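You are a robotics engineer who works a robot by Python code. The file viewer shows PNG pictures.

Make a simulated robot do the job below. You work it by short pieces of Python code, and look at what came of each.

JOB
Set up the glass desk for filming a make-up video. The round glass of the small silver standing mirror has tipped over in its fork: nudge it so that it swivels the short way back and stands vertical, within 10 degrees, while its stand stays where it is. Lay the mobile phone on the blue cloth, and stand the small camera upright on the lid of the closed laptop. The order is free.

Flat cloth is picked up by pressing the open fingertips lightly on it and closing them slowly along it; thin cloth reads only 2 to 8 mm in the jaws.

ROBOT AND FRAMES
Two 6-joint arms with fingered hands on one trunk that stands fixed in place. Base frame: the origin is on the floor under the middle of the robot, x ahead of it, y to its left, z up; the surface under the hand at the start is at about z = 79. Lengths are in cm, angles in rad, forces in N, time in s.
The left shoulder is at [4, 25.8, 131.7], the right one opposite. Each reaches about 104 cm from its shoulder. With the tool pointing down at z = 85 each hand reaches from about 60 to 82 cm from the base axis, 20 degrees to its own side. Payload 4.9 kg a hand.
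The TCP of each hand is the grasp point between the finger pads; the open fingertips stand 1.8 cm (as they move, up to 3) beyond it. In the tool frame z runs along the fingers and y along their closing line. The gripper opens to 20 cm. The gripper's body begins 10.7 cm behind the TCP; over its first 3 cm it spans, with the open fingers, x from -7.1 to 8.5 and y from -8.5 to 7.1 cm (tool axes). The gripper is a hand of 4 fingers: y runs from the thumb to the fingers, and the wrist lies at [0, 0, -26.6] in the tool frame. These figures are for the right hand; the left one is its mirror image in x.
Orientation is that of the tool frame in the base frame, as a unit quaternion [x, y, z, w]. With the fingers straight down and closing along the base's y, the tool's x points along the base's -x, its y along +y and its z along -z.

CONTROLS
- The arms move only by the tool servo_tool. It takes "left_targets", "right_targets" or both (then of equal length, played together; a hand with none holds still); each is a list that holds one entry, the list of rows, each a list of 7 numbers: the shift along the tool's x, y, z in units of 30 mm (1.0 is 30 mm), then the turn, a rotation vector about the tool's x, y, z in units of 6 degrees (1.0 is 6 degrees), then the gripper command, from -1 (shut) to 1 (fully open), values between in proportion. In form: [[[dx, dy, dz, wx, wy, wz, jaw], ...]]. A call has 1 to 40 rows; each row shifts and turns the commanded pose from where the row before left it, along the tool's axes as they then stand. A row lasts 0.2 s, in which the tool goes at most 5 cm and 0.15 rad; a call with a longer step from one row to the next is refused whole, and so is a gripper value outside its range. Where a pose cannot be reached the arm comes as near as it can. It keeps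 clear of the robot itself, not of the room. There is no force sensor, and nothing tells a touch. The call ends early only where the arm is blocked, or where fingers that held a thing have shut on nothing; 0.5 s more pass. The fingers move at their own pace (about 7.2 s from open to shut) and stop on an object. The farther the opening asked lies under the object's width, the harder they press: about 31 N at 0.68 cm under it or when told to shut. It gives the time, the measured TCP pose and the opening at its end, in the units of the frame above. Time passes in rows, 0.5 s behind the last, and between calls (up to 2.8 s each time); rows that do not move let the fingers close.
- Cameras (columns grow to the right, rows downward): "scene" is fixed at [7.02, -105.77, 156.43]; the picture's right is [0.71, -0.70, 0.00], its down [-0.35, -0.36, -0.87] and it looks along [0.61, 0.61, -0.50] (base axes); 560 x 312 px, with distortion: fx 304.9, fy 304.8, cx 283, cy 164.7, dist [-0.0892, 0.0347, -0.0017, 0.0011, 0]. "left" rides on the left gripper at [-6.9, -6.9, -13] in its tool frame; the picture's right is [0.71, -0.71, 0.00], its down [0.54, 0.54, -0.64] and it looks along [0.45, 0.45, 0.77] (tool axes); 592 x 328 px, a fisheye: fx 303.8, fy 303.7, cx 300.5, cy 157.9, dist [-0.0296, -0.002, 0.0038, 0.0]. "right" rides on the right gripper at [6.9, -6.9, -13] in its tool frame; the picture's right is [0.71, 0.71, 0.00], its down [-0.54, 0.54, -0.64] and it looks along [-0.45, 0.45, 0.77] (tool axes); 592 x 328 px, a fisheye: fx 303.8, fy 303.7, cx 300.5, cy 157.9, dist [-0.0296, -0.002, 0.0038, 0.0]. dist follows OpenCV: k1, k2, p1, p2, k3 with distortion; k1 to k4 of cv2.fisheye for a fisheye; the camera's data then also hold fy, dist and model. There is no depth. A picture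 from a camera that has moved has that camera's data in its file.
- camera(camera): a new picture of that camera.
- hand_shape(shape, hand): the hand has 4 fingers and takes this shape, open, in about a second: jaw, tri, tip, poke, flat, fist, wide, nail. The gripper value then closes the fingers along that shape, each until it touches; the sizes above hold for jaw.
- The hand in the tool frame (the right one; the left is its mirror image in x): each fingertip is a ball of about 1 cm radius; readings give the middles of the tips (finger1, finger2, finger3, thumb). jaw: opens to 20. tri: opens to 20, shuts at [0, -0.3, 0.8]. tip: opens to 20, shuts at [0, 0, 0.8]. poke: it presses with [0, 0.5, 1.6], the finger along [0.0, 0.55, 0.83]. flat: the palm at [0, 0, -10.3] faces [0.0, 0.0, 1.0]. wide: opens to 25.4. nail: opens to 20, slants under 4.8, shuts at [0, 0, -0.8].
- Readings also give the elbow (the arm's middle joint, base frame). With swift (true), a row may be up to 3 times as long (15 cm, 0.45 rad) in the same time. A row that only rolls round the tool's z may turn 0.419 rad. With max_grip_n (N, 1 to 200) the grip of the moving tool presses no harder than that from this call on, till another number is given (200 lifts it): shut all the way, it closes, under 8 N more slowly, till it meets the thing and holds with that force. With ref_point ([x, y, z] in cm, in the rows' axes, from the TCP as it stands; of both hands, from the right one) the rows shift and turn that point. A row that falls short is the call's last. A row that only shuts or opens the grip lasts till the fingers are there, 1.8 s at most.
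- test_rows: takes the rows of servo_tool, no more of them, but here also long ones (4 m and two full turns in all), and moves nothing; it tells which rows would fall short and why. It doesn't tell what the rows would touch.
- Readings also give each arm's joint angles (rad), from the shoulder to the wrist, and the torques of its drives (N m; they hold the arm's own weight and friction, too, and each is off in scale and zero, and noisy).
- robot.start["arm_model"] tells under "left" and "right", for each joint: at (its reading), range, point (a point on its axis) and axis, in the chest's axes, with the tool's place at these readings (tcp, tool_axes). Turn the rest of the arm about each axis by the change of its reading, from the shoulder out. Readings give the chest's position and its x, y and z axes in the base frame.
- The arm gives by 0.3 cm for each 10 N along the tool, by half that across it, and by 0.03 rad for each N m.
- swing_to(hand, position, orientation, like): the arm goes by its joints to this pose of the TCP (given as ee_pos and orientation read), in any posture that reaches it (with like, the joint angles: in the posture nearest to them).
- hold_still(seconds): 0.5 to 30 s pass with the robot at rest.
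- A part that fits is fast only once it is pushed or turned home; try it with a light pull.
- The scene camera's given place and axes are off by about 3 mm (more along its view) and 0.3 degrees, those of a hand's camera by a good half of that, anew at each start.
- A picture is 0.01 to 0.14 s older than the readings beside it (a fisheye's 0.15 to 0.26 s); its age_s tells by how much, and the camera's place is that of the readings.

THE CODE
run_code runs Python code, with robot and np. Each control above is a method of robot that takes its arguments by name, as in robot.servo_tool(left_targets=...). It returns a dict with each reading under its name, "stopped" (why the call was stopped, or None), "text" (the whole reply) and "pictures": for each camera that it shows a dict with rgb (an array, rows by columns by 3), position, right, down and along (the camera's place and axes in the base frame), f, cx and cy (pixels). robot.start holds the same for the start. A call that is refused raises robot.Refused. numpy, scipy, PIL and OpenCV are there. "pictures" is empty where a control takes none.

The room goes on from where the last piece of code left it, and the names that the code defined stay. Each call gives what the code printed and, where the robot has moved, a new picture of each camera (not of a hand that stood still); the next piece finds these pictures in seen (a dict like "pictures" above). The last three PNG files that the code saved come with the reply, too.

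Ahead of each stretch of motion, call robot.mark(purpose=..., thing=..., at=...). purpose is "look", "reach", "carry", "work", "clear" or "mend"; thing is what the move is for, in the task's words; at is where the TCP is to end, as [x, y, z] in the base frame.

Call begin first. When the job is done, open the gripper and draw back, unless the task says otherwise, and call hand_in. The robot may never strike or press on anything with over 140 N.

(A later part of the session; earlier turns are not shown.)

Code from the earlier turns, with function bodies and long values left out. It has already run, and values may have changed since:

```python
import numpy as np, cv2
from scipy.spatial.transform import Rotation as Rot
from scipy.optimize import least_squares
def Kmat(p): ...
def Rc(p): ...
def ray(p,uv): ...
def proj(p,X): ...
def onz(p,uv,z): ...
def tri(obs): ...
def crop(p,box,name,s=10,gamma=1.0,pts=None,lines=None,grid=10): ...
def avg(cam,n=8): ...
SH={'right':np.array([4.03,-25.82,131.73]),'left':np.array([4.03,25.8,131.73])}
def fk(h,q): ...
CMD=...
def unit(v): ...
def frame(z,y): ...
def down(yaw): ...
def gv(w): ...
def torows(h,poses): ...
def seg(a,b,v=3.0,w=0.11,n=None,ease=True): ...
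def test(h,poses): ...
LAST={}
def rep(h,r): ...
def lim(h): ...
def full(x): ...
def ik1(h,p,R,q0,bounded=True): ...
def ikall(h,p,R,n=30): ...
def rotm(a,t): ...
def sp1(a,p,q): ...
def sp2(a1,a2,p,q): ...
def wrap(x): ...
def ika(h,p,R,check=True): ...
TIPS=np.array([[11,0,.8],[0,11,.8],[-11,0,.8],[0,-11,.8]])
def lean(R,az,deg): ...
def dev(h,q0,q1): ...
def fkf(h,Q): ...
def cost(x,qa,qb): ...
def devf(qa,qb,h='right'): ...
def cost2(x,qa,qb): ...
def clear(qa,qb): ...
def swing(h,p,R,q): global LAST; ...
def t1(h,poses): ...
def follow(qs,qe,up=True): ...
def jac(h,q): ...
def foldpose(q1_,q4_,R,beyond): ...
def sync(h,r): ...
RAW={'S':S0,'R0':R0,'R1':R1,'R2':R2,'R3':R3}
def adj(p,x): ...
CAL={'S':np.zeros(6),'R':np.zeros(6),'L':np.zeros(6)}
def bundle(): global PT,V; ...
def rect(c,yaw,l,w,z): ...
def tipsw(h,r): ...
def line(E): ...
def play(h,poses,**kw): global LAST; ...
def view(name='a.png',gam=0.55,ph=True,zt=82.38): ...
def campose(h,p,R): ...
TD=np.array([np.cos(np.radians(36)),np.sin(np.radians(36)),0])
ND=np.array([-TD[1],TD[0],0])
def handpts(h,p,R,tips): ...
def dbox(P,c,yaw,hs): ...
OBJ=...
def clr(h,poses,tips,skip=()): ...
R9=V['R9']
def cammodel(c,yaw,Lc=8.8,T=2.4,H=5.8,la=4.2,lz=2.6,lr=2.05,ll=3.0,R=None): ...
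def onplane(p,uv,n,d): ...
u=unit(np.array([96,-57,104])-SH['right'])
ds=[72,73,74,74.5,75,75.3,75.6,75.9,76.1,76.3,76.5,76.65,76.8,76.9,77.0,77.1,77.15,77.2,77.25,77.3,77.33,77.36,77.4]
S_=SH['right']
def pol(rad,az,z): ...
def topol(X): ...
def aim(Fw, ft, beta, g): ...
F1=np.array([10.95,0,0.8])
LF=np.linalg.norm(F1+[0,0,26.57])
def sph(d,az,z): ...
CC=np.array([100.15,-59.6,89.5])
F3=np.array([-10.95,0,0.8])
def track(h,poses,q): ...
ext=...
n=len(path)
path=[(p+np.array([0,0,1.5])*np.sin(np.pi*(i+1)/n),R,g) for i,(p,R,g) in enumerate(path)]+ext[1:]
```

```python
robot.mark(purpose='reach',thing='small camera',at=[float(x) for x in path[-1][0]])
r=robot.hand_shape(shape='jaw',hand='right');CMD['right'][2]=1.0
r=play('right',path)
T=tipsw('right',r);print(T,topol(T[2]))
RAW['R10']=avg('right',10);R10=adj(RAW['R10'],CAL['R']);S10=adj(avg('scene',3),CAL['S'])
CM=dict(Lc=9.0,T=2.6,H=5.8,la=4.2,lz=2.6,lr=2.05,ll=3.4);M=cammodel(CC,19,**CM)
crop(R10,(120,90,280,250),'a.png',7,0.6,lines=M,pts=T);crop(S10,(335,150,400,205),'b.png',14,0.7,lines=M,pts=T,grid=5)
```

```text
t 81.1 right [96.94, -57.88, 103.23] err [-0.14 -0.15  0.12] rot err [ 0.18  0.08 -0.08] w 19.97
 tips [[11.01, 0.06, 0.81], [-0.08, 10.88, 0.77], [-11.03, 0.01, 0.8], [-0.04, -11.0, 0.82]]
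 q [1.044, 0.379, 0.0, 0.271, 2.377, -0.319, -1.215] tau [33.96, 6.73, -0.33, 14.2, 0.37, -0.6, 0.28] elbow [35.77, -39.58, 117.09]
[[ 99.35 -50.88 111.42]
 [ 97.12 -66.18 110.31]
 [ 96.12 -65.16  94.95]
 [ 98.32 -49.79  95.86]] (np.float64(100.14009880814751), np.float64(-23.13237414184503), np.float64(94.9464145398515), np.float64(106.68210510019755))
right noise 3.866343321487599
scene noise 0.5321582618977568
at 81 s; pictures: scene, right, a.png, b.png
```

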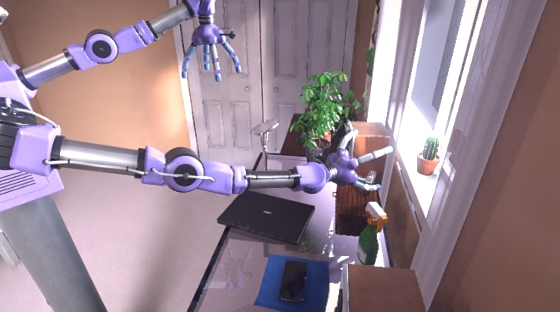

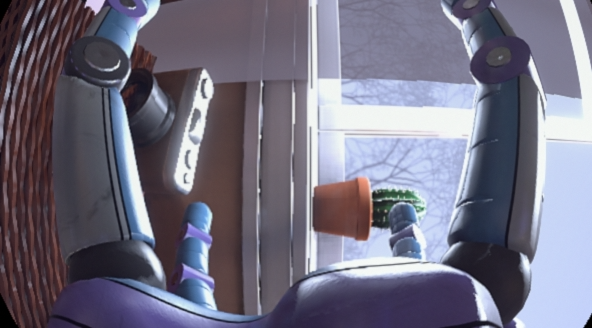

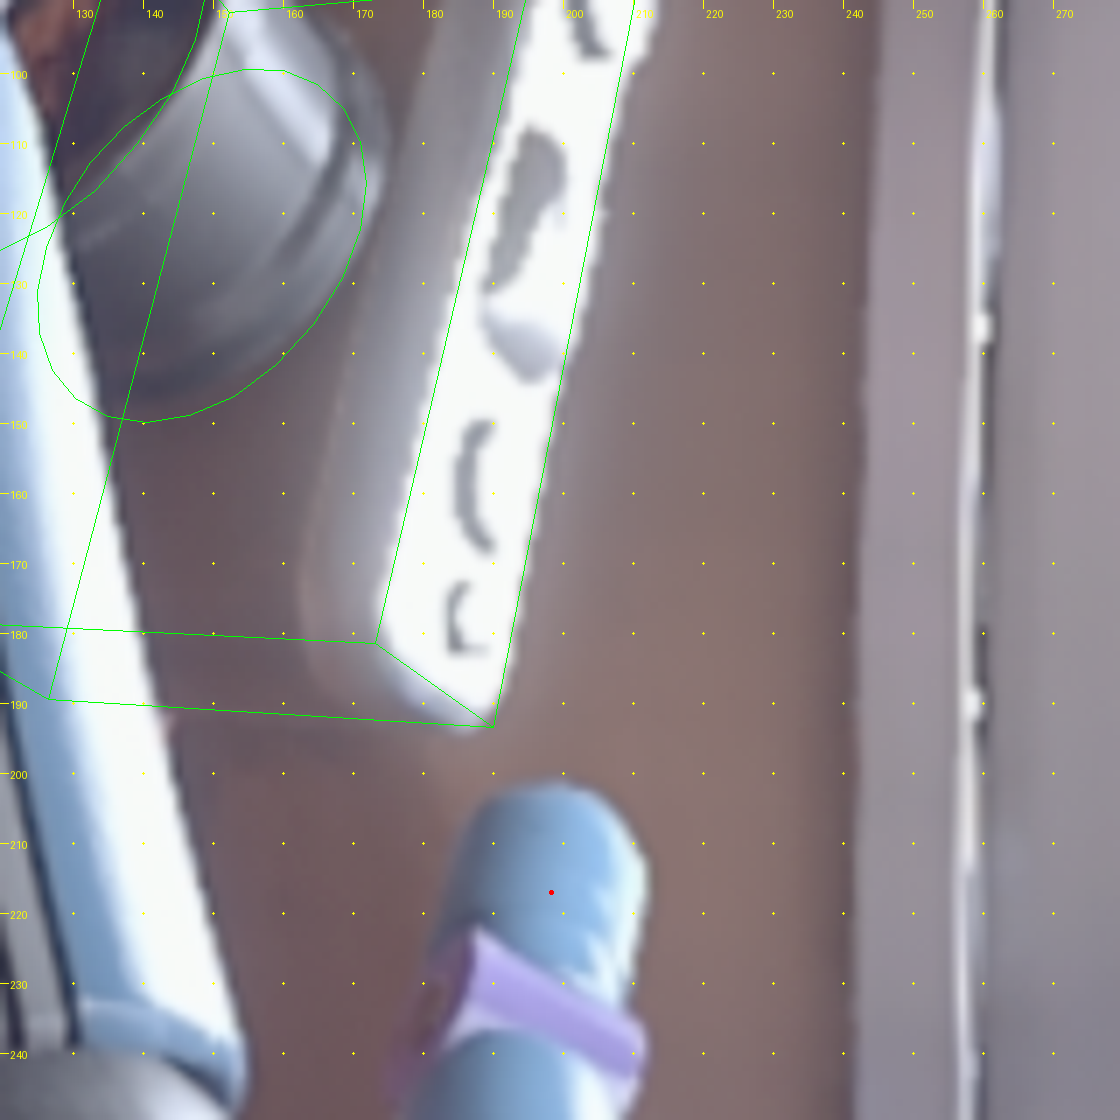

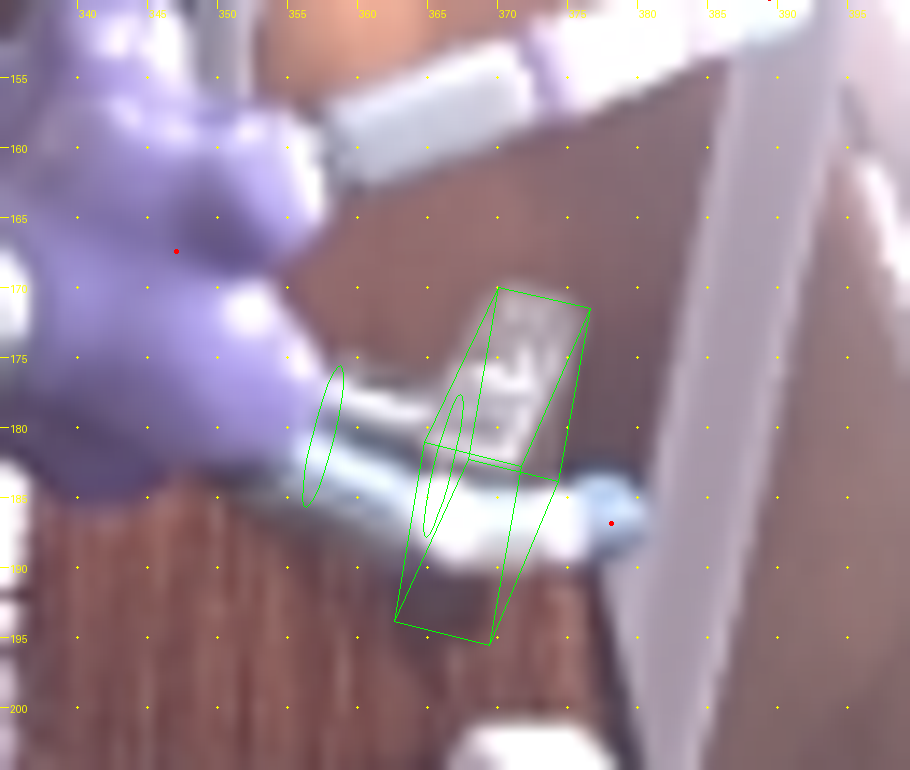

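```python
sw=[(77.32,-22.6,94.85),(77.33,-22.2,94.8),(77.33,-21.9,94.8),(77.33,-21.65,94.8),(77.33,-21.4,94.75),(77.31,-21.15,94.7),(77.27,-20.9,94.65),(77.2,-20.65,94.6),(77.1,-20.4,94.55),(77.0,-20.2,94.5),(76.9,-20.0,94.5)]
path=[aim(sph(*s),F3,-135,1.0) for s in sw];t=t1('right',path);print(t,clr('right',path,TIPS))
robot.mark(purpose='work',thing='small camera',at=[float(x) for x in path[-1][0]])
r=play('right',path)
T=tipsw('right',r);print(T,topol(T[2]))
R11=adj(avg('right',8),CAL['R']);S11=adj(avg('scene',3),CAL['S'])
crop(R11,(120,90,280,270),'a.png',6,0.6,lines=M,pts=T);crop(S11,(335,150,400,205),'b.png',14,0.7,lines=M,pts=T,grid=5)
crop(R10,(120,55,230,205),'c.png',7,0.6,lines=M)
```

```text
every row is in reach {'box': 3.8, 'lap': 15.6, 'bottle': 10.0, 'spkN': 29.8, 'spkF': 9.6, 'cam': -2.0, 'mirror': 14.0, 'desk': 14.1, 'sill': 8.0, 'cactus': 8.1}
t 83.7 right [98.15, -52.75, 102.77] err [ 0.03 -0.11  0.05] rot err [-0.05  0.14 -0.35] w 19.96
 tips [[11.01, 0.06, 0.81], [-0.08, 10.88, 0.77], [-11.03, 0.01, 0.8], [-0.04, -11.0, 0.82]]
 q [0.977, 0.333, 0.0, 0.401, 2.176, -0.271, -1.04] tau [33.55, 6.54, -0.26, 14.38, 0.52, -0.46, 0.24] elbow [35.01, -38.09, 114.74]
[[100.27 -45.63 110.94]
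 [ 98.77 -61.01 109.86]
 [ 97.63 -60.08  94.5 ]
 [ 99.09 -44.62  95.38]] (np.float64(99.66998081074561), np.float64(-20.1029346468581), np.float64(94.50330718836578), np.float64(106.39516780618459))
right noise 7.048133818054201
scene noise 0.5315762604956163
at 84 s; pictures: scene, right, a.png, b.png, c.png
```

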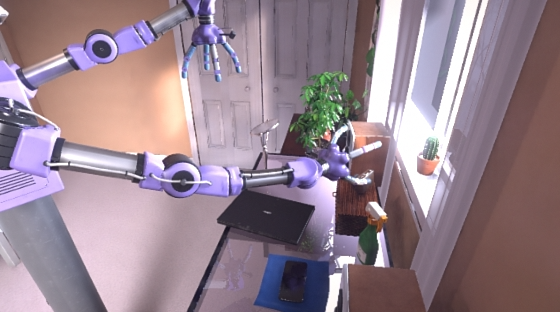

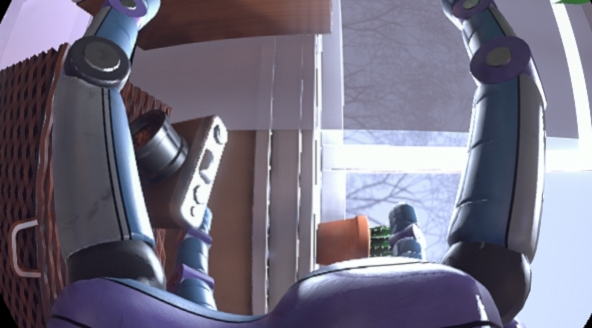

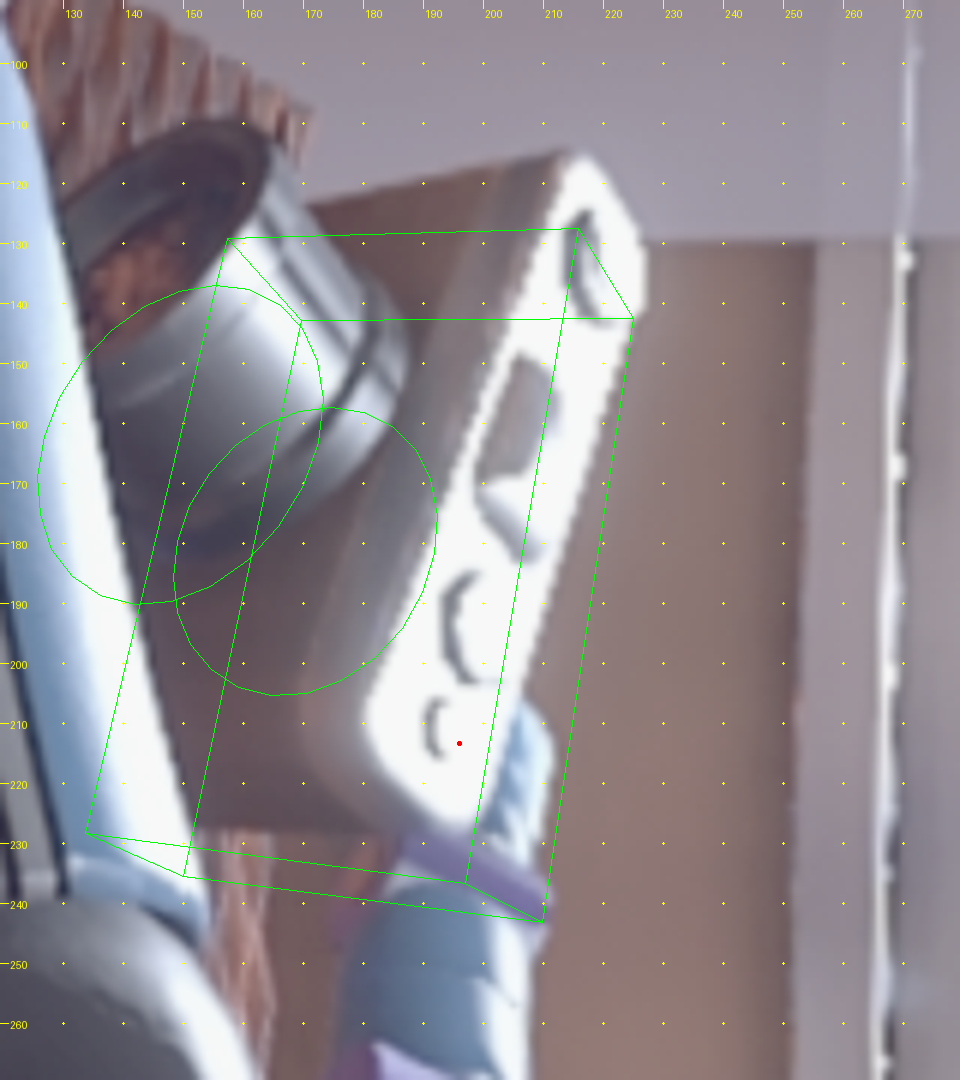

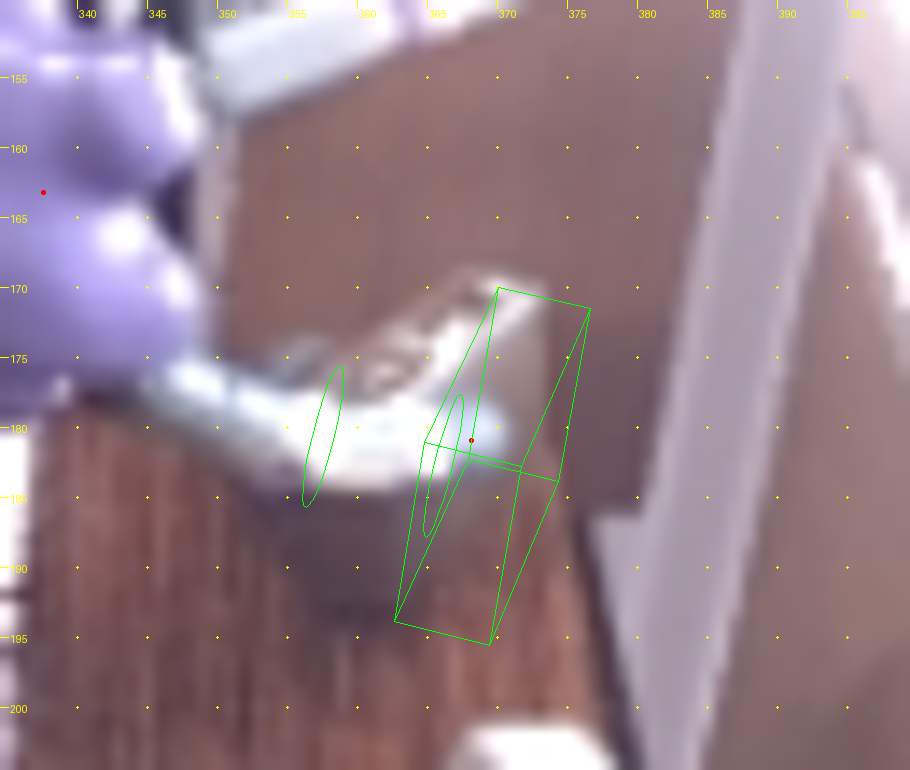

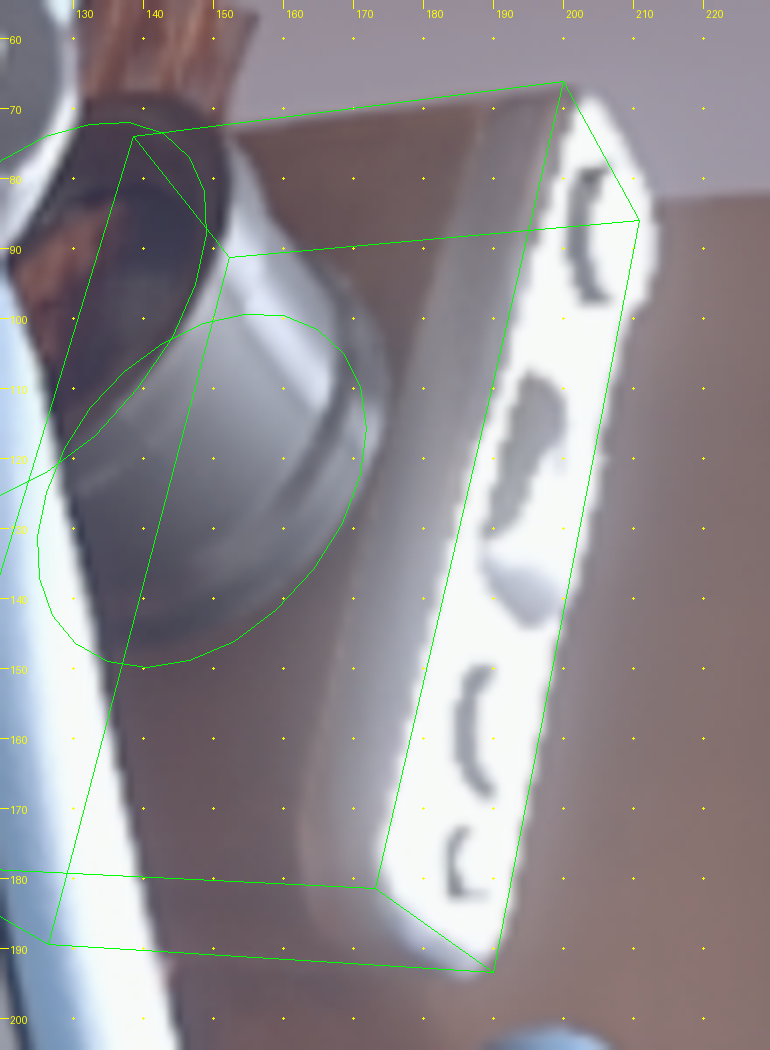

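```python
R19=rotm([0,0,1],np.radians(19))
FE=dict(d1=(184,177.5),d2=(185.7,158.5),tr=(195.5,144),d3=(202,87),FF=(203.7,68.5),NF=(173.3,178),NB=(187,193.5))
ZF=dict(d1=95.4,d2=95.45,tr=95.4,d3=95.5,FF=95.45,NF=95.3,NB=95.3)
FL={k:(onz(R10,uv,ZF[k])-CC)@R19 for k,uv in FE.items()};FL['FB']=np.array([4.5,-1.3,5.8])
FL['lensT']=(onplane(R10,(152.5,80),R19[:,1],CC@R19[:,1]+4.7)-CC)@R19
FL['band']=(onplane(R10,(189,69),R19[:,1],CC@R19[:,1]+1.1)-CC)@R19
for k in FL:print(k,FL[k])
def campos(x,z0=89.5):
    Ry=rotm([0,0,1],np.radians(x[2]));R=Ry@rotm([-1,0,0],np.radians(x[3]));e=np.array([0,1.1,0]);return np.array([x[0],x[1],z0])+Ry@e-R@e,R
def fitcam(obs,x0,z0=89.5):
    def f(x):
        c,R=campos(x,z0);return np.concatenate([proj(p,c+R@FL[k])-uv for p,k,uv in obs])
    s=least_squares(f,x0);print(s.x,s.fun);return s.x
x=fitcam([(R11,k,uv) for k,uv in dict(d1=(191,210.7),d2=(194,193.5),tr=(207.5,183),d3=(214.5,133),FF=(216.5,115),NF=(180.5,209),NB=(197,227.5),lensT=(164.5,119),band=(203,117)).items()]+[(S11,'FB',(373.3,170.2))],[100,-57,0,5])
c,Rk=campos(x);M1=cammodel(c,0,R=Rk,**CM)
for a in ([-4.5,-1.3,5],[-4.5,1.3,5],[0,0,5]):print(a,topol(c+Rk@a))
print('tip in cam',(T[2]-c)@Rk)
crop(R11,(120,90,280,270),'a.png',6,0.6,lines=M1,pts=T);crop(S11,(335,150,400,205),'b.png',14,0.7,lines=M1,pts=T,grid=5)
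```

```text
d1 [-3.84  0.15  5.9 ]
d2 [-2.62  0.47  5.95]
tr [-1.04 -0.64  5.9 ]
d3 [3.1 0.5 6. ]
FF [4.57 0.9  5.95]
NF [-4.3   1.36  5.8 ]
NB [-4.64 -0.84  5.8 ]
FB [ 4.5 -1.3  5.8]
lensT [0.83 4.7  4.64]
band [4.5  1.1  4.78]
[100.24 -58.63   6.18  10.97] [ 1.53  0.59  0.96  0.05 -0.15  0.49  0.17 -1.15  0.02  0.56 -0.55 -0.64
 -0.89  0.91 -0.76 -0.68  0.35 -0.17  0.98 -0.3 ]
[-4.5, -1.3, 5] (np.float64(97.72579820918423), np.float64(-20.110984400520767), np.float64(94.8653802991219), np.float64(104.44774684650965))
[-4.5, 1.3, 5] (np.float64(96.6223308268746), np.float64(-18.753843896781458), np.float64(94.37054510345985), np.float64(103.59345386936675))
[0, 0, 5] (np.float64(101.24363689844783), np.float64(-18.3351784591815), np.float64(94.61796270129088), np.float64(107.83124465981798))
tip in cam [-2.75 -2.06  4.48]
at 84 s; pictures: a.png, b.png
```

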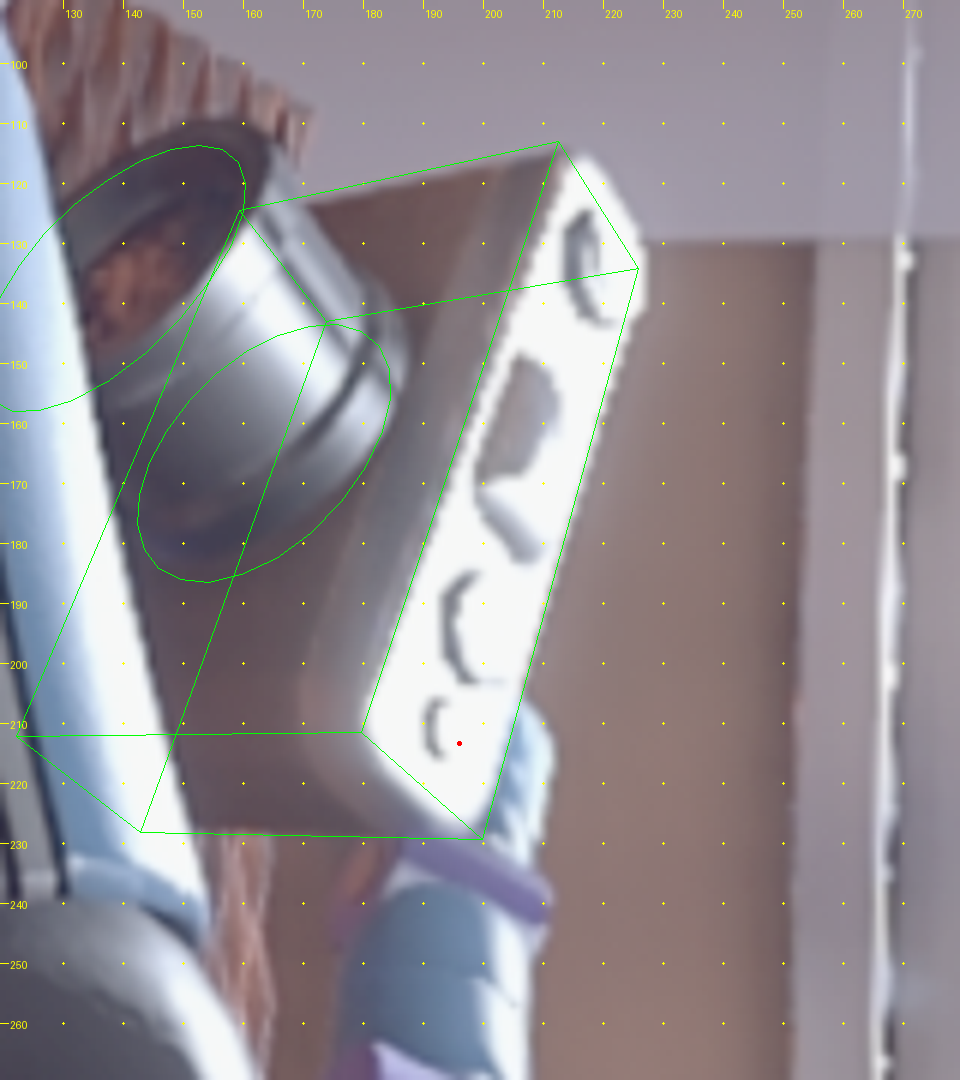

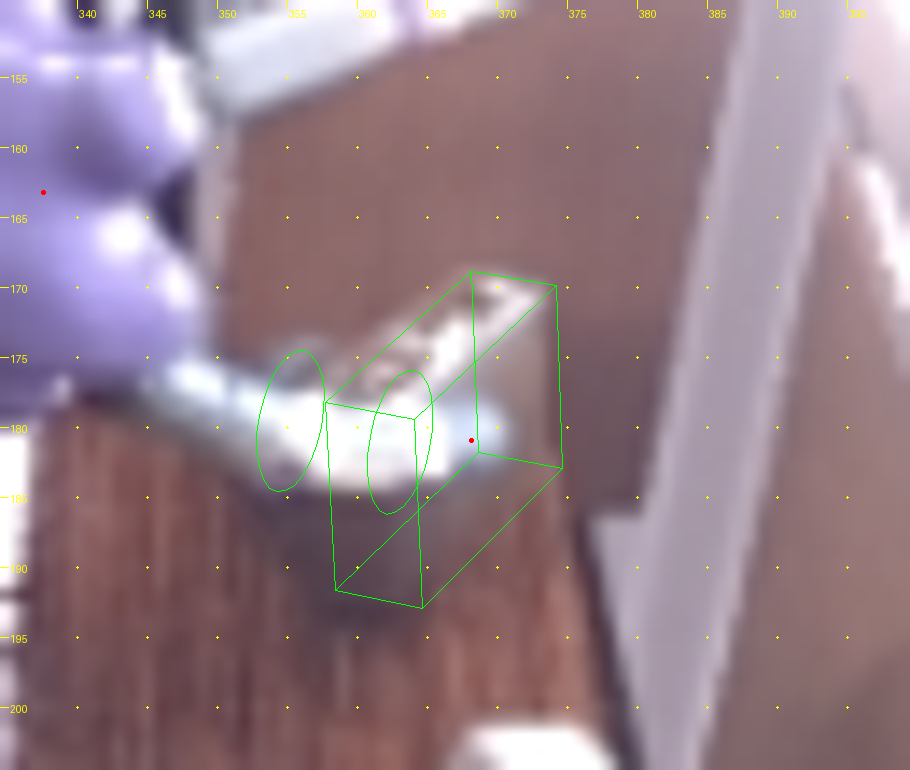

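```python
E=onz(R9,[(312,105),(322,107),(330,113),(342,117),(355,122.5),(370,129.5),(378,132)],89.5);print(E@TD)
E=onz(R11,[(171,107),(150,96),(133,89)],89.5);print(E@TD,E@ND)
E=onz(R9,[(265,25),(278,46),(255,0)],89.5);print('back',E@ND)
F0=sph(76.9,-20.0,94.5);dirn=np.array([np.cos(np.radians(102)),np.sin(np.radians(102)),0])
path=[aim(F0+dirn*s-[0,0,0.1*s],F3,-135,1.0) for s in (0.3,0.7,1.1,1.5,1.9,2.2,2.4)];print(t1('right',path),clr('right',path,TIPS),track('right',path,np.array(LAST['right_joint angles']))[-1])
c2,R2_=campos([100.2,-57.2,-14,11]);print('lens rim t',(c2+R2_@[-0.1,4.7,0.55])@TD,'corner',(c2+R2_@[4.5,1.1,0])@TD)
```

```text
[53.   52.44 53.09 52.8  52.76 52.84 52.6 ]
[53.34 53.14 52.86] [-109.09 -105.23 -102.66]
back [-109.06 -108.46 -108.45]
every row is in reach {'box': 3.6, 'lap': 15.1, 'bottle': 13.8, 'spkN': 32.9, 'spkF': 9.7, 'cam': -1.7, 'mirror': 11.9, 'desk': 13.9, 'sill': 11.2, 'cactus': 11.3} [ 0.88  0.32  0.    0.57  1.86 -0.24 -0.71]
lens rim t 51.00804120227604 corner 51.177379536260574
at 84 s; pictures: scene
```

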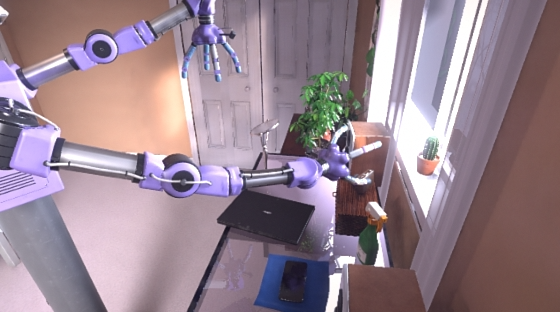

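```python
robot.mark(purpose='work',thing='small camera',at=[float(x) for x in path[-1][0]])
r=play('right',path)
T=tipsw('right',r);print(T,topol(T[2]))
R12=adj(avg('right',8),CAL['R']);S12=adj(avg('scene',3),CAL['S']);M1=cammodel(c2,0,R=R2_,**CM)
crop(R12,(120,90,280,270),'a.png',7,0.6,pts=T);crop(S12,(335,150,400,205),'b.png',14,0.7,lines=M1,pts=T,grid=5)
```

```text
t 85.3 right [97.43, -50.3, 102.49] err [-0.09  0.   -0.  ] rot err [ 0.08 -0.07 -0.03] w 19.96
 tips [[11.01, 0.06, 0.81], [-0.08, 10.88, 0.77], [-11.03, 0.01, 0.8], [-0.04, -11.0, 0.82]]
 q [0.88, 0.321, 0.0, 0.572, 1.869, -0.237, -0.716] tau [32.91, 6.62, -0.37, 14.73, 0.54, 0.06, 0.25] elbow [33.41, -37.72, 111.43]
[[ 99.38 -43.16 110.68]
 [ 98.28 -58.58 109.54]
 [ 97.08 -57.6   94.19]
 [ 98.14 -42.11  95.13]] (np.float64(98.32879244479625), np.float64(-18.858469763709202), np.float64(94.19268297100905), np.float64(105.25018571663801))
right noise 6.210054415585141
scene noise 0.530772667267198
at 85 s; pictures: scene, right, a.png, b.png
```

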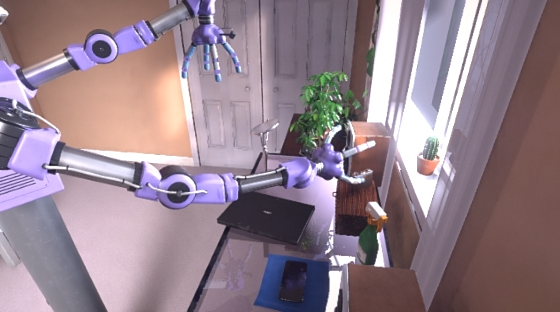

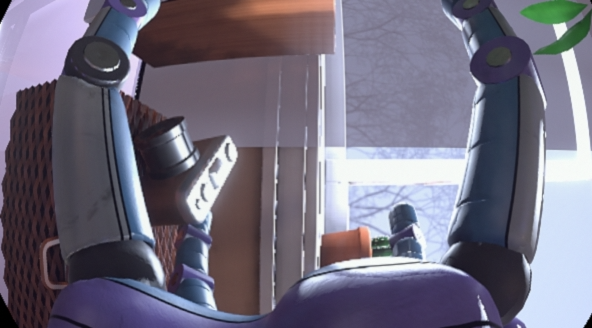

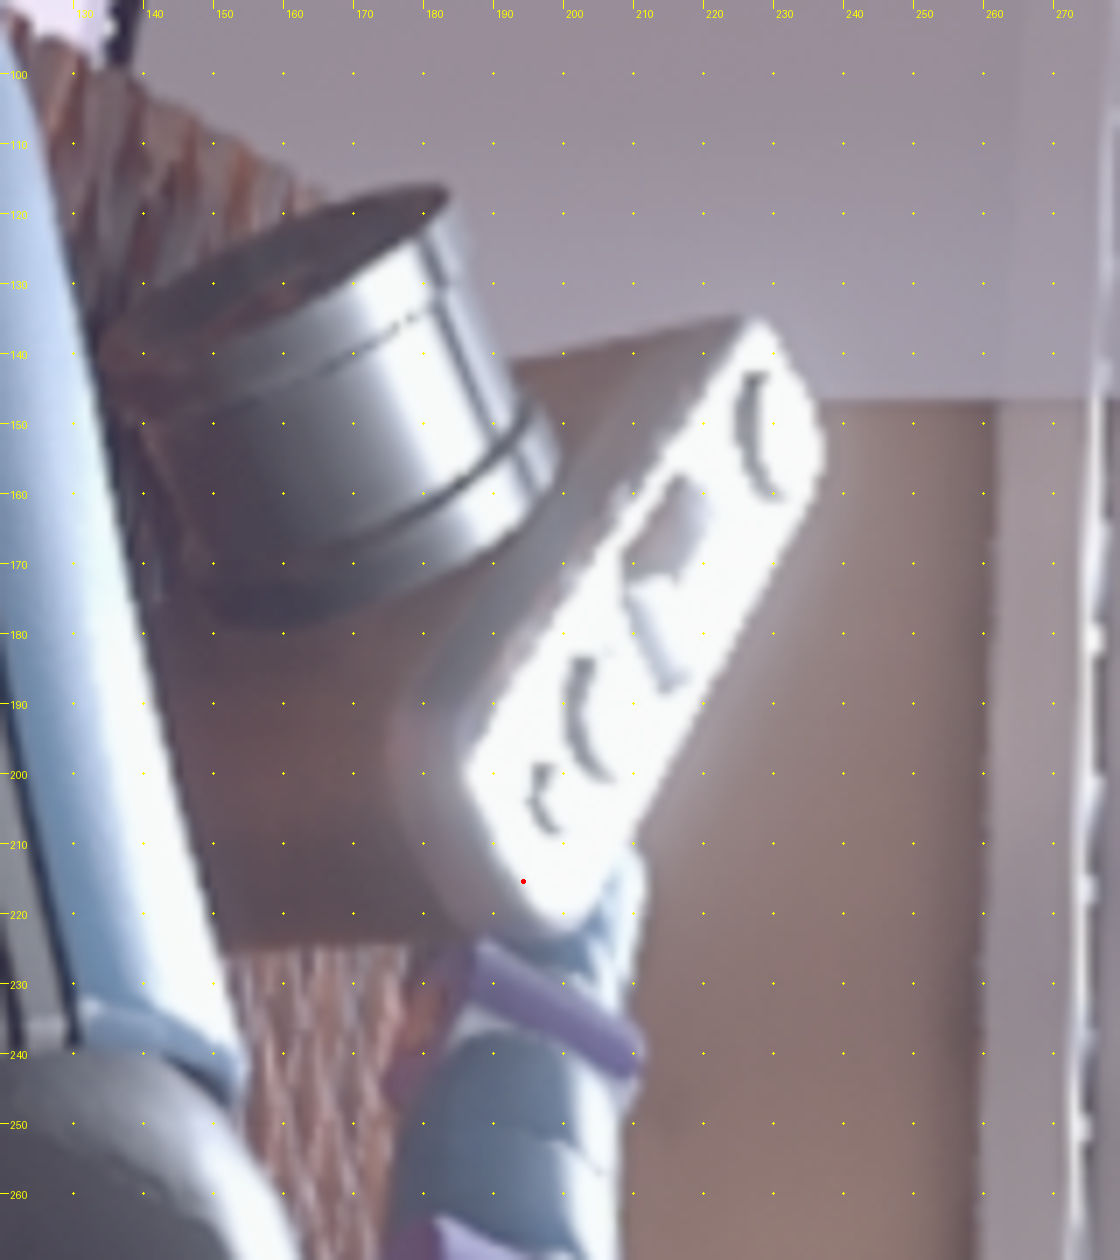

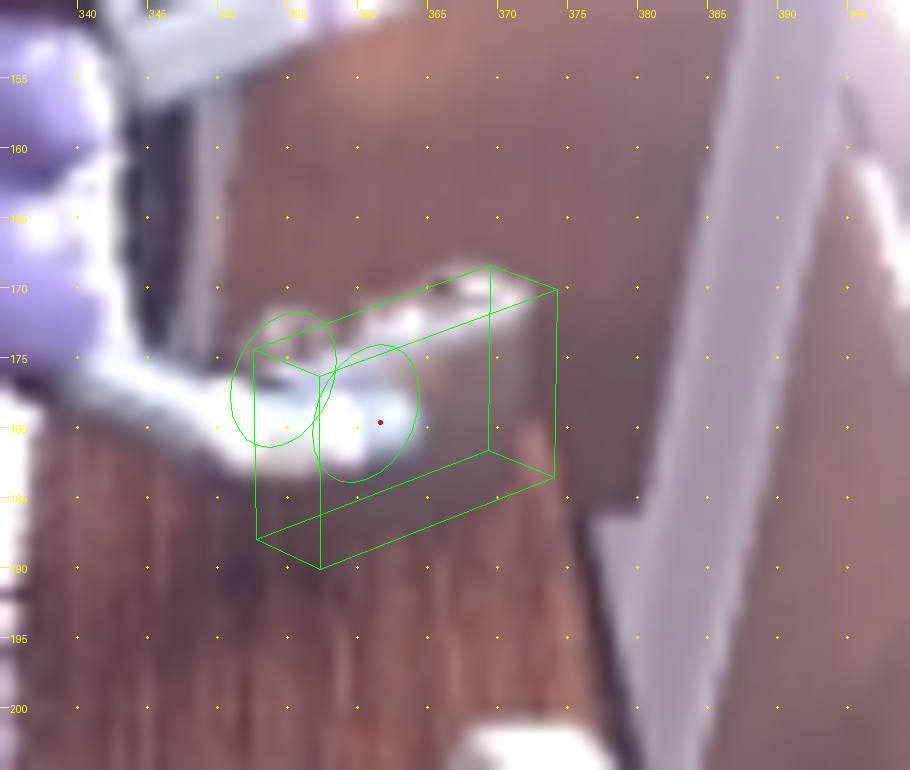

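```python
x=fitcam([(R12,k,uv) for k,uv in dict(d1=(196,203.5),d2=(201.5,191.5),tr=(215.5,188),d3=(226,151),FF=(227.5,134.5),NF=(186,199.5),NB=(200,223),lensT=(183.7,118.5),band=(214,136.5)).items()]+[(S12,'FB',(372.7,170.2))],[100,-57,-10,10])
c,Rk=campos(x);M1=cammodel(c,0,R=Rk,**CM)
for a in ([-4.5,-1.3,5],[-4.5,1.3,5],[0,0,5],[-3.2,-2.3,4.6],[-3.2,2.3,4.8],[-3.2,0,4.7]):print(a,topol(c+Rk@a))
print('tip in cam',(T[2]-c)@Rk)
crop(R12,(120,90,280,270),'a.png',6,0.6,lines=M1,pts=T);crop(S12,(335,150,400,205),'b.png',14,0.7,lines=M1,pts=T,grid=5)
```

```text
[ 99.95 -57.25 -10.8    9.82] [ 1.51  2.24  0.51 -0.67 -1.51  1.13 -0.62 -3.04  0.72  1.06  0.5  -2.81
 -1.65  1.3  -0.9   1.02  1.71 -0.32  1.18  0.18]
[-4.5, -1.3, 5] (np.float64(96.53757425350219), np.float64(-18.727105605118606), np.float64(94.83620173404739), np.float64(103.34725730874165))
[-4.5, 1.3, 5] (np.float64(96.21754073983507), np.float64(-17.215978011285305), np.float64(94.39254022894299), np.float64(103.2080474002736))
[0, 0, 5] (np.float64(100.83548832037295), np.float64(-17.653348061154606), np.float64(94.6143709814952), np.float64(107.44936306115241))
[-3.2, -2.3, 4.6] (np.float64(97.97432810009549), np.float64(-19.232460225103384), np.float64(94.61270733150994), np.float64(104.76956801334778))
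[-3.2, 2.3, 4.8] (np.float64(97.40913284660965), np.float64(-16.574475262401346), np.float64(94.02483446703711), np.float64(104.45199217725136))
[-3.2, 0, 4.7] (np.float64(97.66545173664534), np.float64(-17.907312874637658), np.float64(94.31877089927352), np.float64(104.58556557073277))
tip in cam [-2.76 -1.65  4.29]
at 85 s; pictures: a.png, b.png
```

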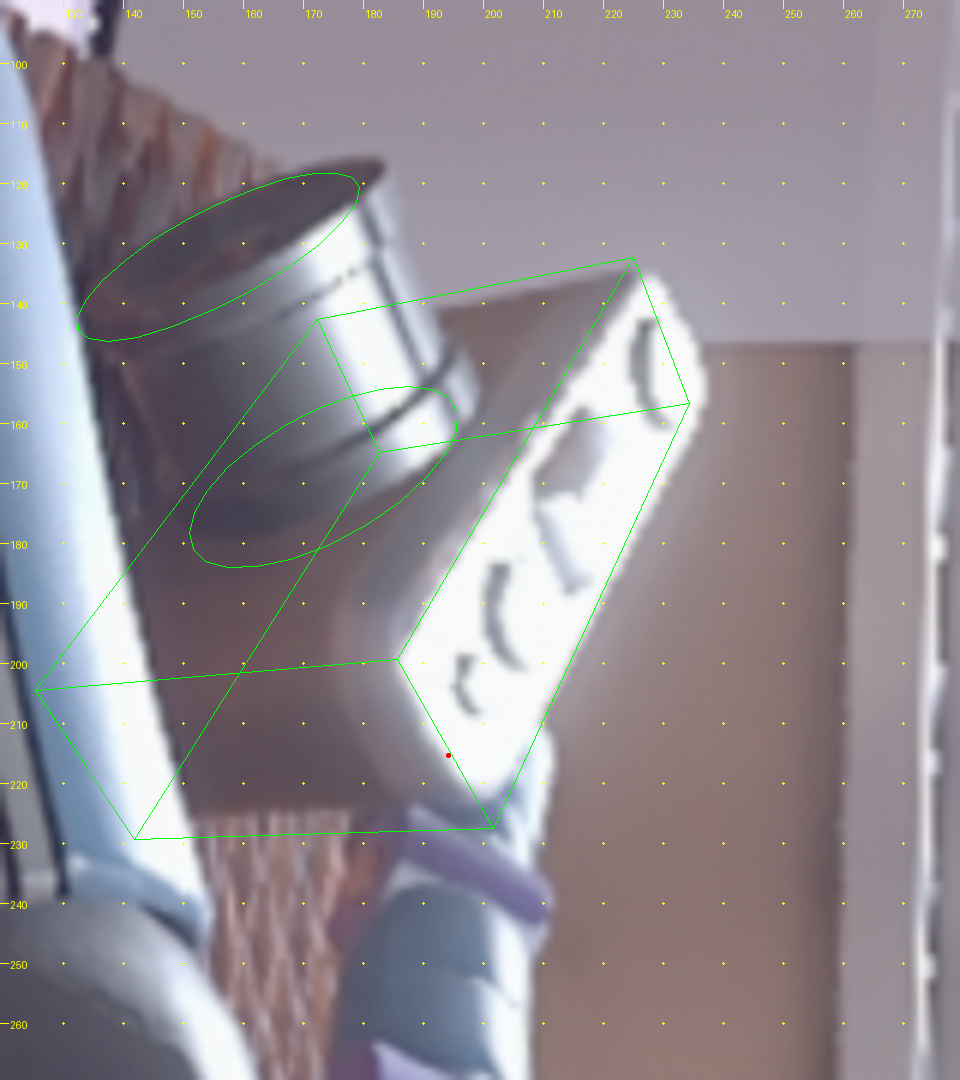

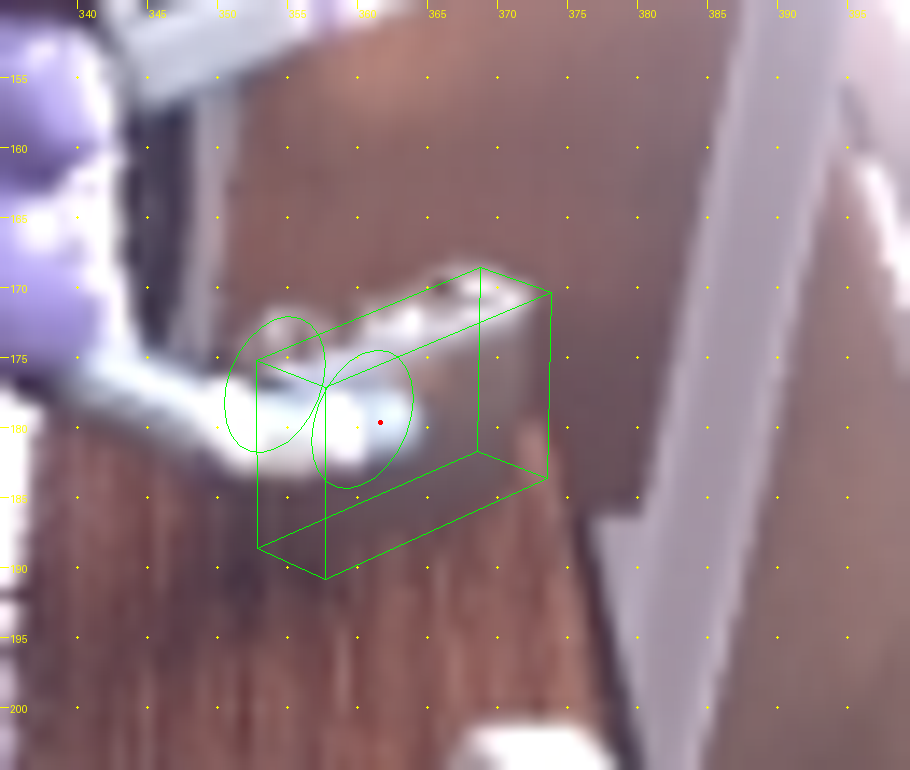

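```python
def f3(r): return np.array([-r,0,0.8])
Fc=pol(np.sqrt((77.3+np.hypot(3.25,27.37))**2-(S_[2]-94.35)**2),-19.42,94.35)
PE,RE,_=aim(Fc,f3(3.25),-135,0);Fp=PE+RE@f3(4.3);print(topol(Fc),topol(Fp),RE.T)
Fs=CMD['right'][0]+CMD['right'][1]@F3
path=[];n=27
for i in range(1,n+1):
    s=i/n;w=20-(20-6.6)*s;rr=w/2+1-0.05*(1-s);a=min(1,i/9);a=a*a*(3-2*a)
    Fw=Fs+(Fp-Fs)*a+np.array([-0.1,-0.3,0.5])*np.sin(np.pi*s)
    p,R,g=aim(Fw,f3(rr),-135,gv(w));b=s**3
    R=R@Rot.from_rotvec(b*Rot.from_matrix(aim(Fp,f3(4.3),-135,0)[1].T@RE).as_rotvec()).as_matrix()
    path.append((Fw-R@f3(rr),R,g))
print(track('right',path,np.array(LAST['right_joint angles']))[::2]);t=t1('right',path);print(t,clr('right',path[-1:],TIPS*[.39,.39,1]))
if t.startswith('every'):
    robot.mark(purpose='reach',thing='small camera',at=[float(v) for v in PE])
    r=play('right',path)
    T=tipsw('right',r);print(T,topol(T[2]),topol(T[3]))
    R13=adj(avg('right',8),CAL['R']);S13=adj(avg('scene',3),CAL['S']);M1=cammodel(np.array([100.1,-57,89.5]),-14,**CM)
    crop(R13,(160,20,340,200),'a.png',7,0.6,pts=T,lines=M1);crop(S13,(335,150,400,205),'b.png',14,0.7,lines=M1,pts=T,grid=5)
```

```text
(np.float64(97.97363843359521), np.float64(-19.42), np.float64(94.35), np.float64(104.86228219868593)) (np.float64(97.82927653520402), np.float64(-19.851809134801776), np.float64(93.61701685578689), np.float64(104.99127026354378)) [[ 0.37  0.62  0.7 ]
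 [ 0.   -0.75  0.66]
 [ 0.93 -0.24 -0.28]]
[[ 0.88  0.32  0.    0.57  1.85 -0.23 -0.7 ]
 [ 0.89  0.33  0.    0.56  1.81 -0.22 -0.67]
 [ 0.88  0.33  0.    0.55  1.76 -0.21 -0.62]
 [ 0.89  0.34  0.    0.55  1.7  -0.2  -0.57]
 [ 0.89  0.34  0.    0.53  1.65 -0.19 -0.52]
 [ 0.9   0.34  0.    0.51  1.61 -0.18 -0.49]
 [ 0.91  0.34  0.    0.49  1.56 -0.17 -0.45]
 [ 0.93  0.33  0.    0.47  1.51 -0.16 -0.41]
 [ 0.94  0.33  0.    0.45  1.45 -0.15 -0.37]
 [ 0.96  0.33  0.    0.42  1.39 -0.14 -0.32]
 [ 0.97  0.33  0.    0.39  1.33 -0.13 -0.27]
 [ 0.99  0.33  0.    0.36  1.26 -0.12 -0.22]
 [ 1.01  0.32  0.    0.32  1.2  -0.1  -0.17]
 [ 1.05  0.32  0.    0.26  1.19 -0.09 -0.19]]
every row is in reach {'box': 2.7, 'lap': 12.8, 'bottle': 11.8, 'spkN': 33.6, 'spkF': 13.6, 'cam': -0.6, 'mirror': 15.8, 'desk': 13.0, 'sill': 11.2, 'cactus': 13.0}
t 91.2 right [96.89, -56.11, 97.0] err [0.02 0.09 0.16] rot err [ 0.28 -0.22  0.14] w 6.53
 tips [[3.9, 0.02, 0.69], [-0.02, 3.85, 0.73], [-3.88, 0.03, 0.72], [0.05, -4.08, 0.75]]
 q [1.038, 0.319, 0.0, 0.274, 1.155, -0.091, -0.145] tau [34.99, 5.65, -0.29, 13.9, 0.13, 0.99, 0.22] elbow [36.11, -37.31, 116.55]
[[ 98.94 -53.9   99.56]
 [ 97.57 -59.2   99.32]
 [ 96.16 -58.68  94.1 ]
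 [ 97.6  -53.18  94.15]] (np.float64(97.81430466108122), np.float64(-19.63081614897978), np.float64(94.09712477461089), np.float64(104.80396697673481)) (np.float64(97.48786628307907), np.float64(-16.299405437200793), np.float64(94.1492862711546), np.float64(104.48059205803217))
right noise 5.1440101509351175
scene noise 0.5316247717397498
at 91 s; pictures: scene, right, a.png, b.png
```

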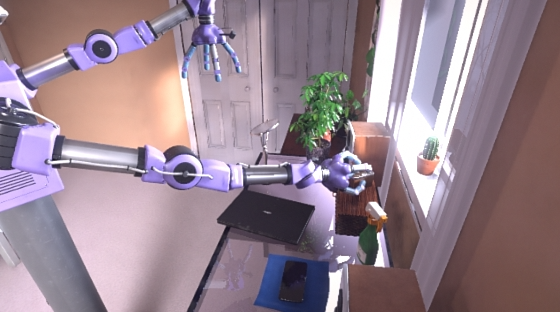

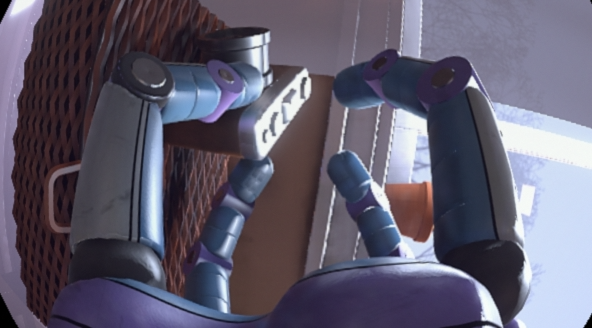

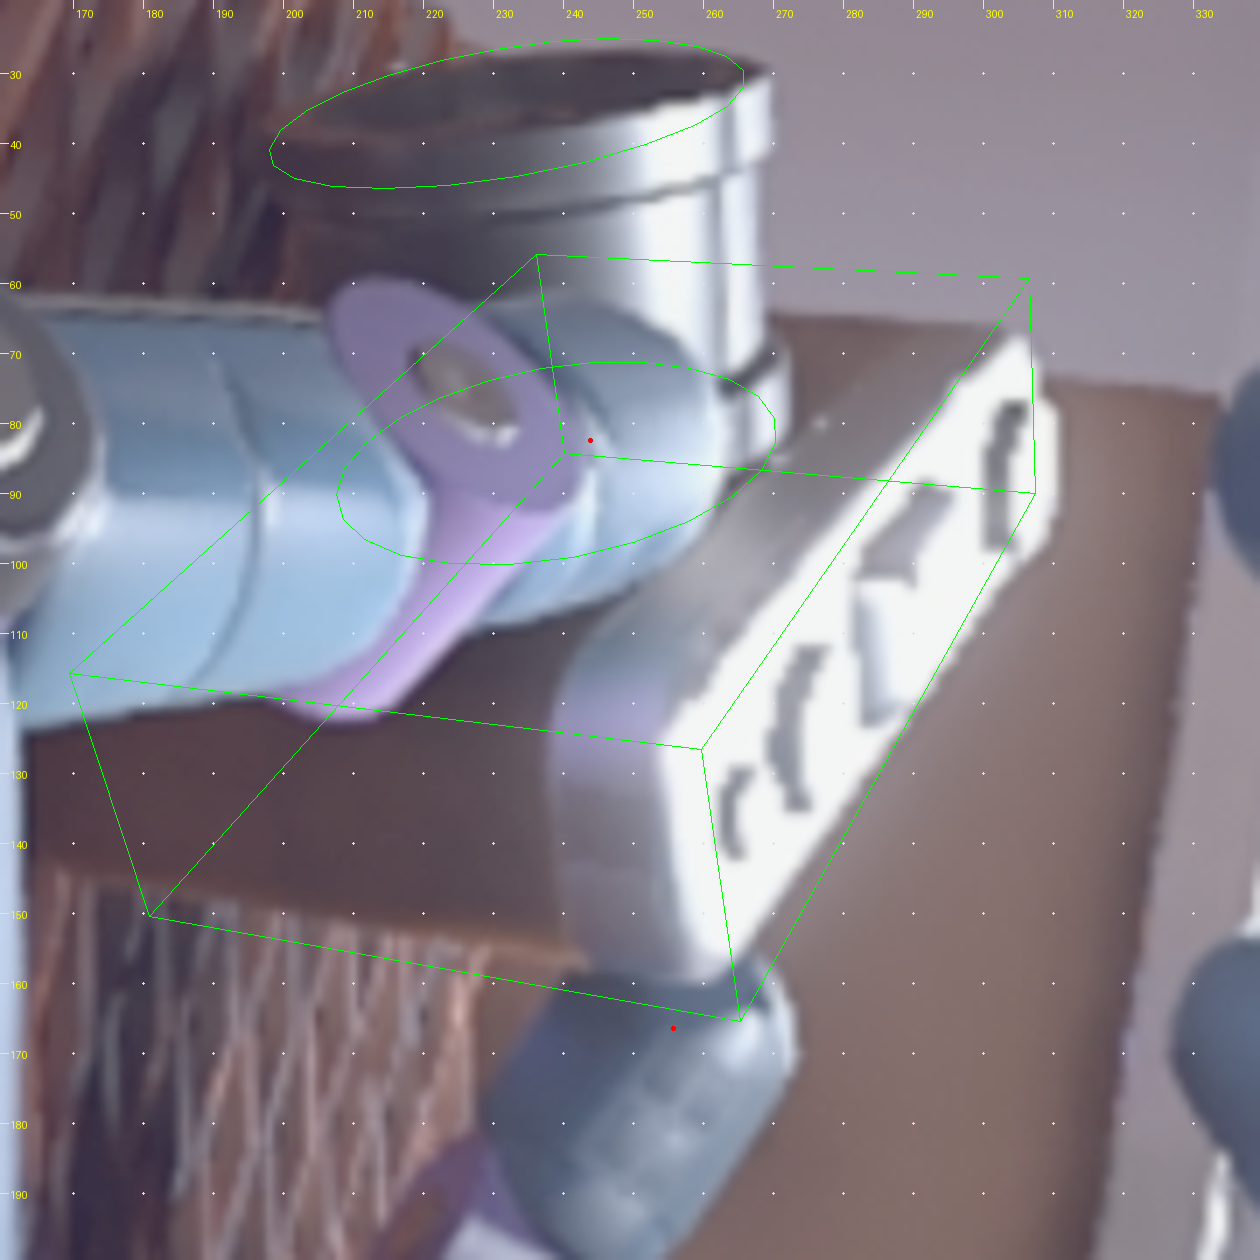

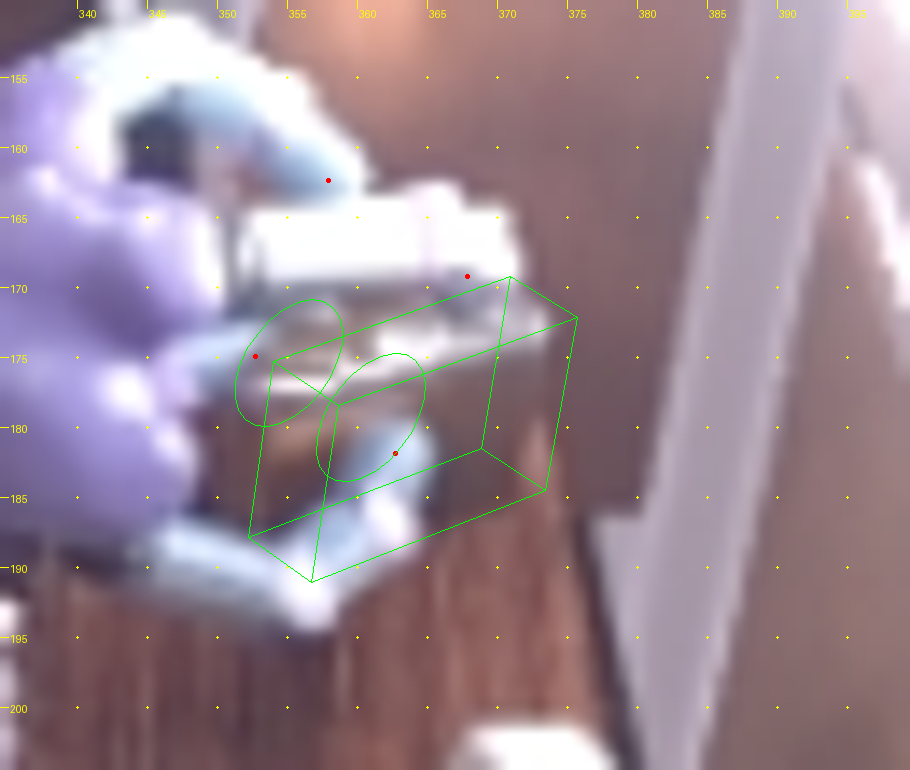

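```python
O13=dict(d1=(263,135),d2=(271,123),tr=(285,123),d3=(301.5,87),FF=(305,67),NF=(254,125),NB=(260.5,159.5),lensT=(269.5,30),band=(290,66))
x=fitcam([(R13,k,uv) for k,uv in O13.items()]+[(S13,'FB',(374.3,172.5))],[100,-57,-14,0])
c,Rk=campos(x);print('tips in cam',(T-c)@Rk)
# refine the camera model from the upright views
O10=dict(FE,lensT=(152.5,80),band=(189,69));O9=dict(d1=(257.3,77.8),d2=(260,84),d3=(268.5,109.5),FF=(277,119),NF=(264,79),NB=(249.3,69.8))
ks=['d1','d2','tr','d3','FF','NF','NB']
def f(y):
    R_=rotm([0,0,1],np.radians(y[2]));c_=np.array([y[0],y[1],89.5]);e=[]
    for i,k in enumerate(ks):
        X=y[3+3*i:6+3*i];e+= [proj(R13,c_+R_@X)-O13[k],proj(R10,CC+R19@X)-O10[k]]
        if k in O9:e.append(proj(R9,CC+R19@X)-O9[k])
    return np.concatenate(e)
s=least_squares(f,np.r_[x[:3],np.concatenate([FL[k] for k in ks])]);print(s.x[:3],dict(zip(ks,s.x[3:].reshape(-1,3))),np.abs(s.fun).max())
c13=np.array([*s.x[:2],89.5]);Rk13=rotm([0,0,1],np.radians(s.x[2]));print((T-c13)@Rk13)
```

```text
[ 99.51 -56.81 -18.28   0.74] [ 0.98  3.02  1.66 -1.79 -2.51  1.73  0.89 -5.09  2.03  2.63  2.23 -3.43
 -2.27  2.82 -1.47 -0.06  1.38  0.4   0.52  0.34]
tips in cam [[-1.45  2.46 10.08]
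 [-1.09 -3.    9.76]
 [-2.6  -2.89  4.55]
 [-2.95  2.79  4.67]]
[ 99.68 -56.65 -17.03] {'d1': array([-3.85,  0.2 ,  5.87]), 'd2': array([-2.48,  0.11,  5.75]), 'tr': array([-1.05, -0.65,  5.99]), 'd3': array([ 3.75, -0.43,  5.63]), 'FF': array([4.73, 0.76, 5.77]), 'NF': array([-4.17,  1.01,  5.58]), 'NB': array([-4.67, -0.76,  5.9 ])} 1.6578867974804439
[[-1.51  2.42 10.06]
 [-1.27 -3.05  9.82]
 [-2.77 -2.97  4.6 ]
 [-3.01  2.71  4.65]]
at 91 s; pictures: none, as the robot has not moved
```

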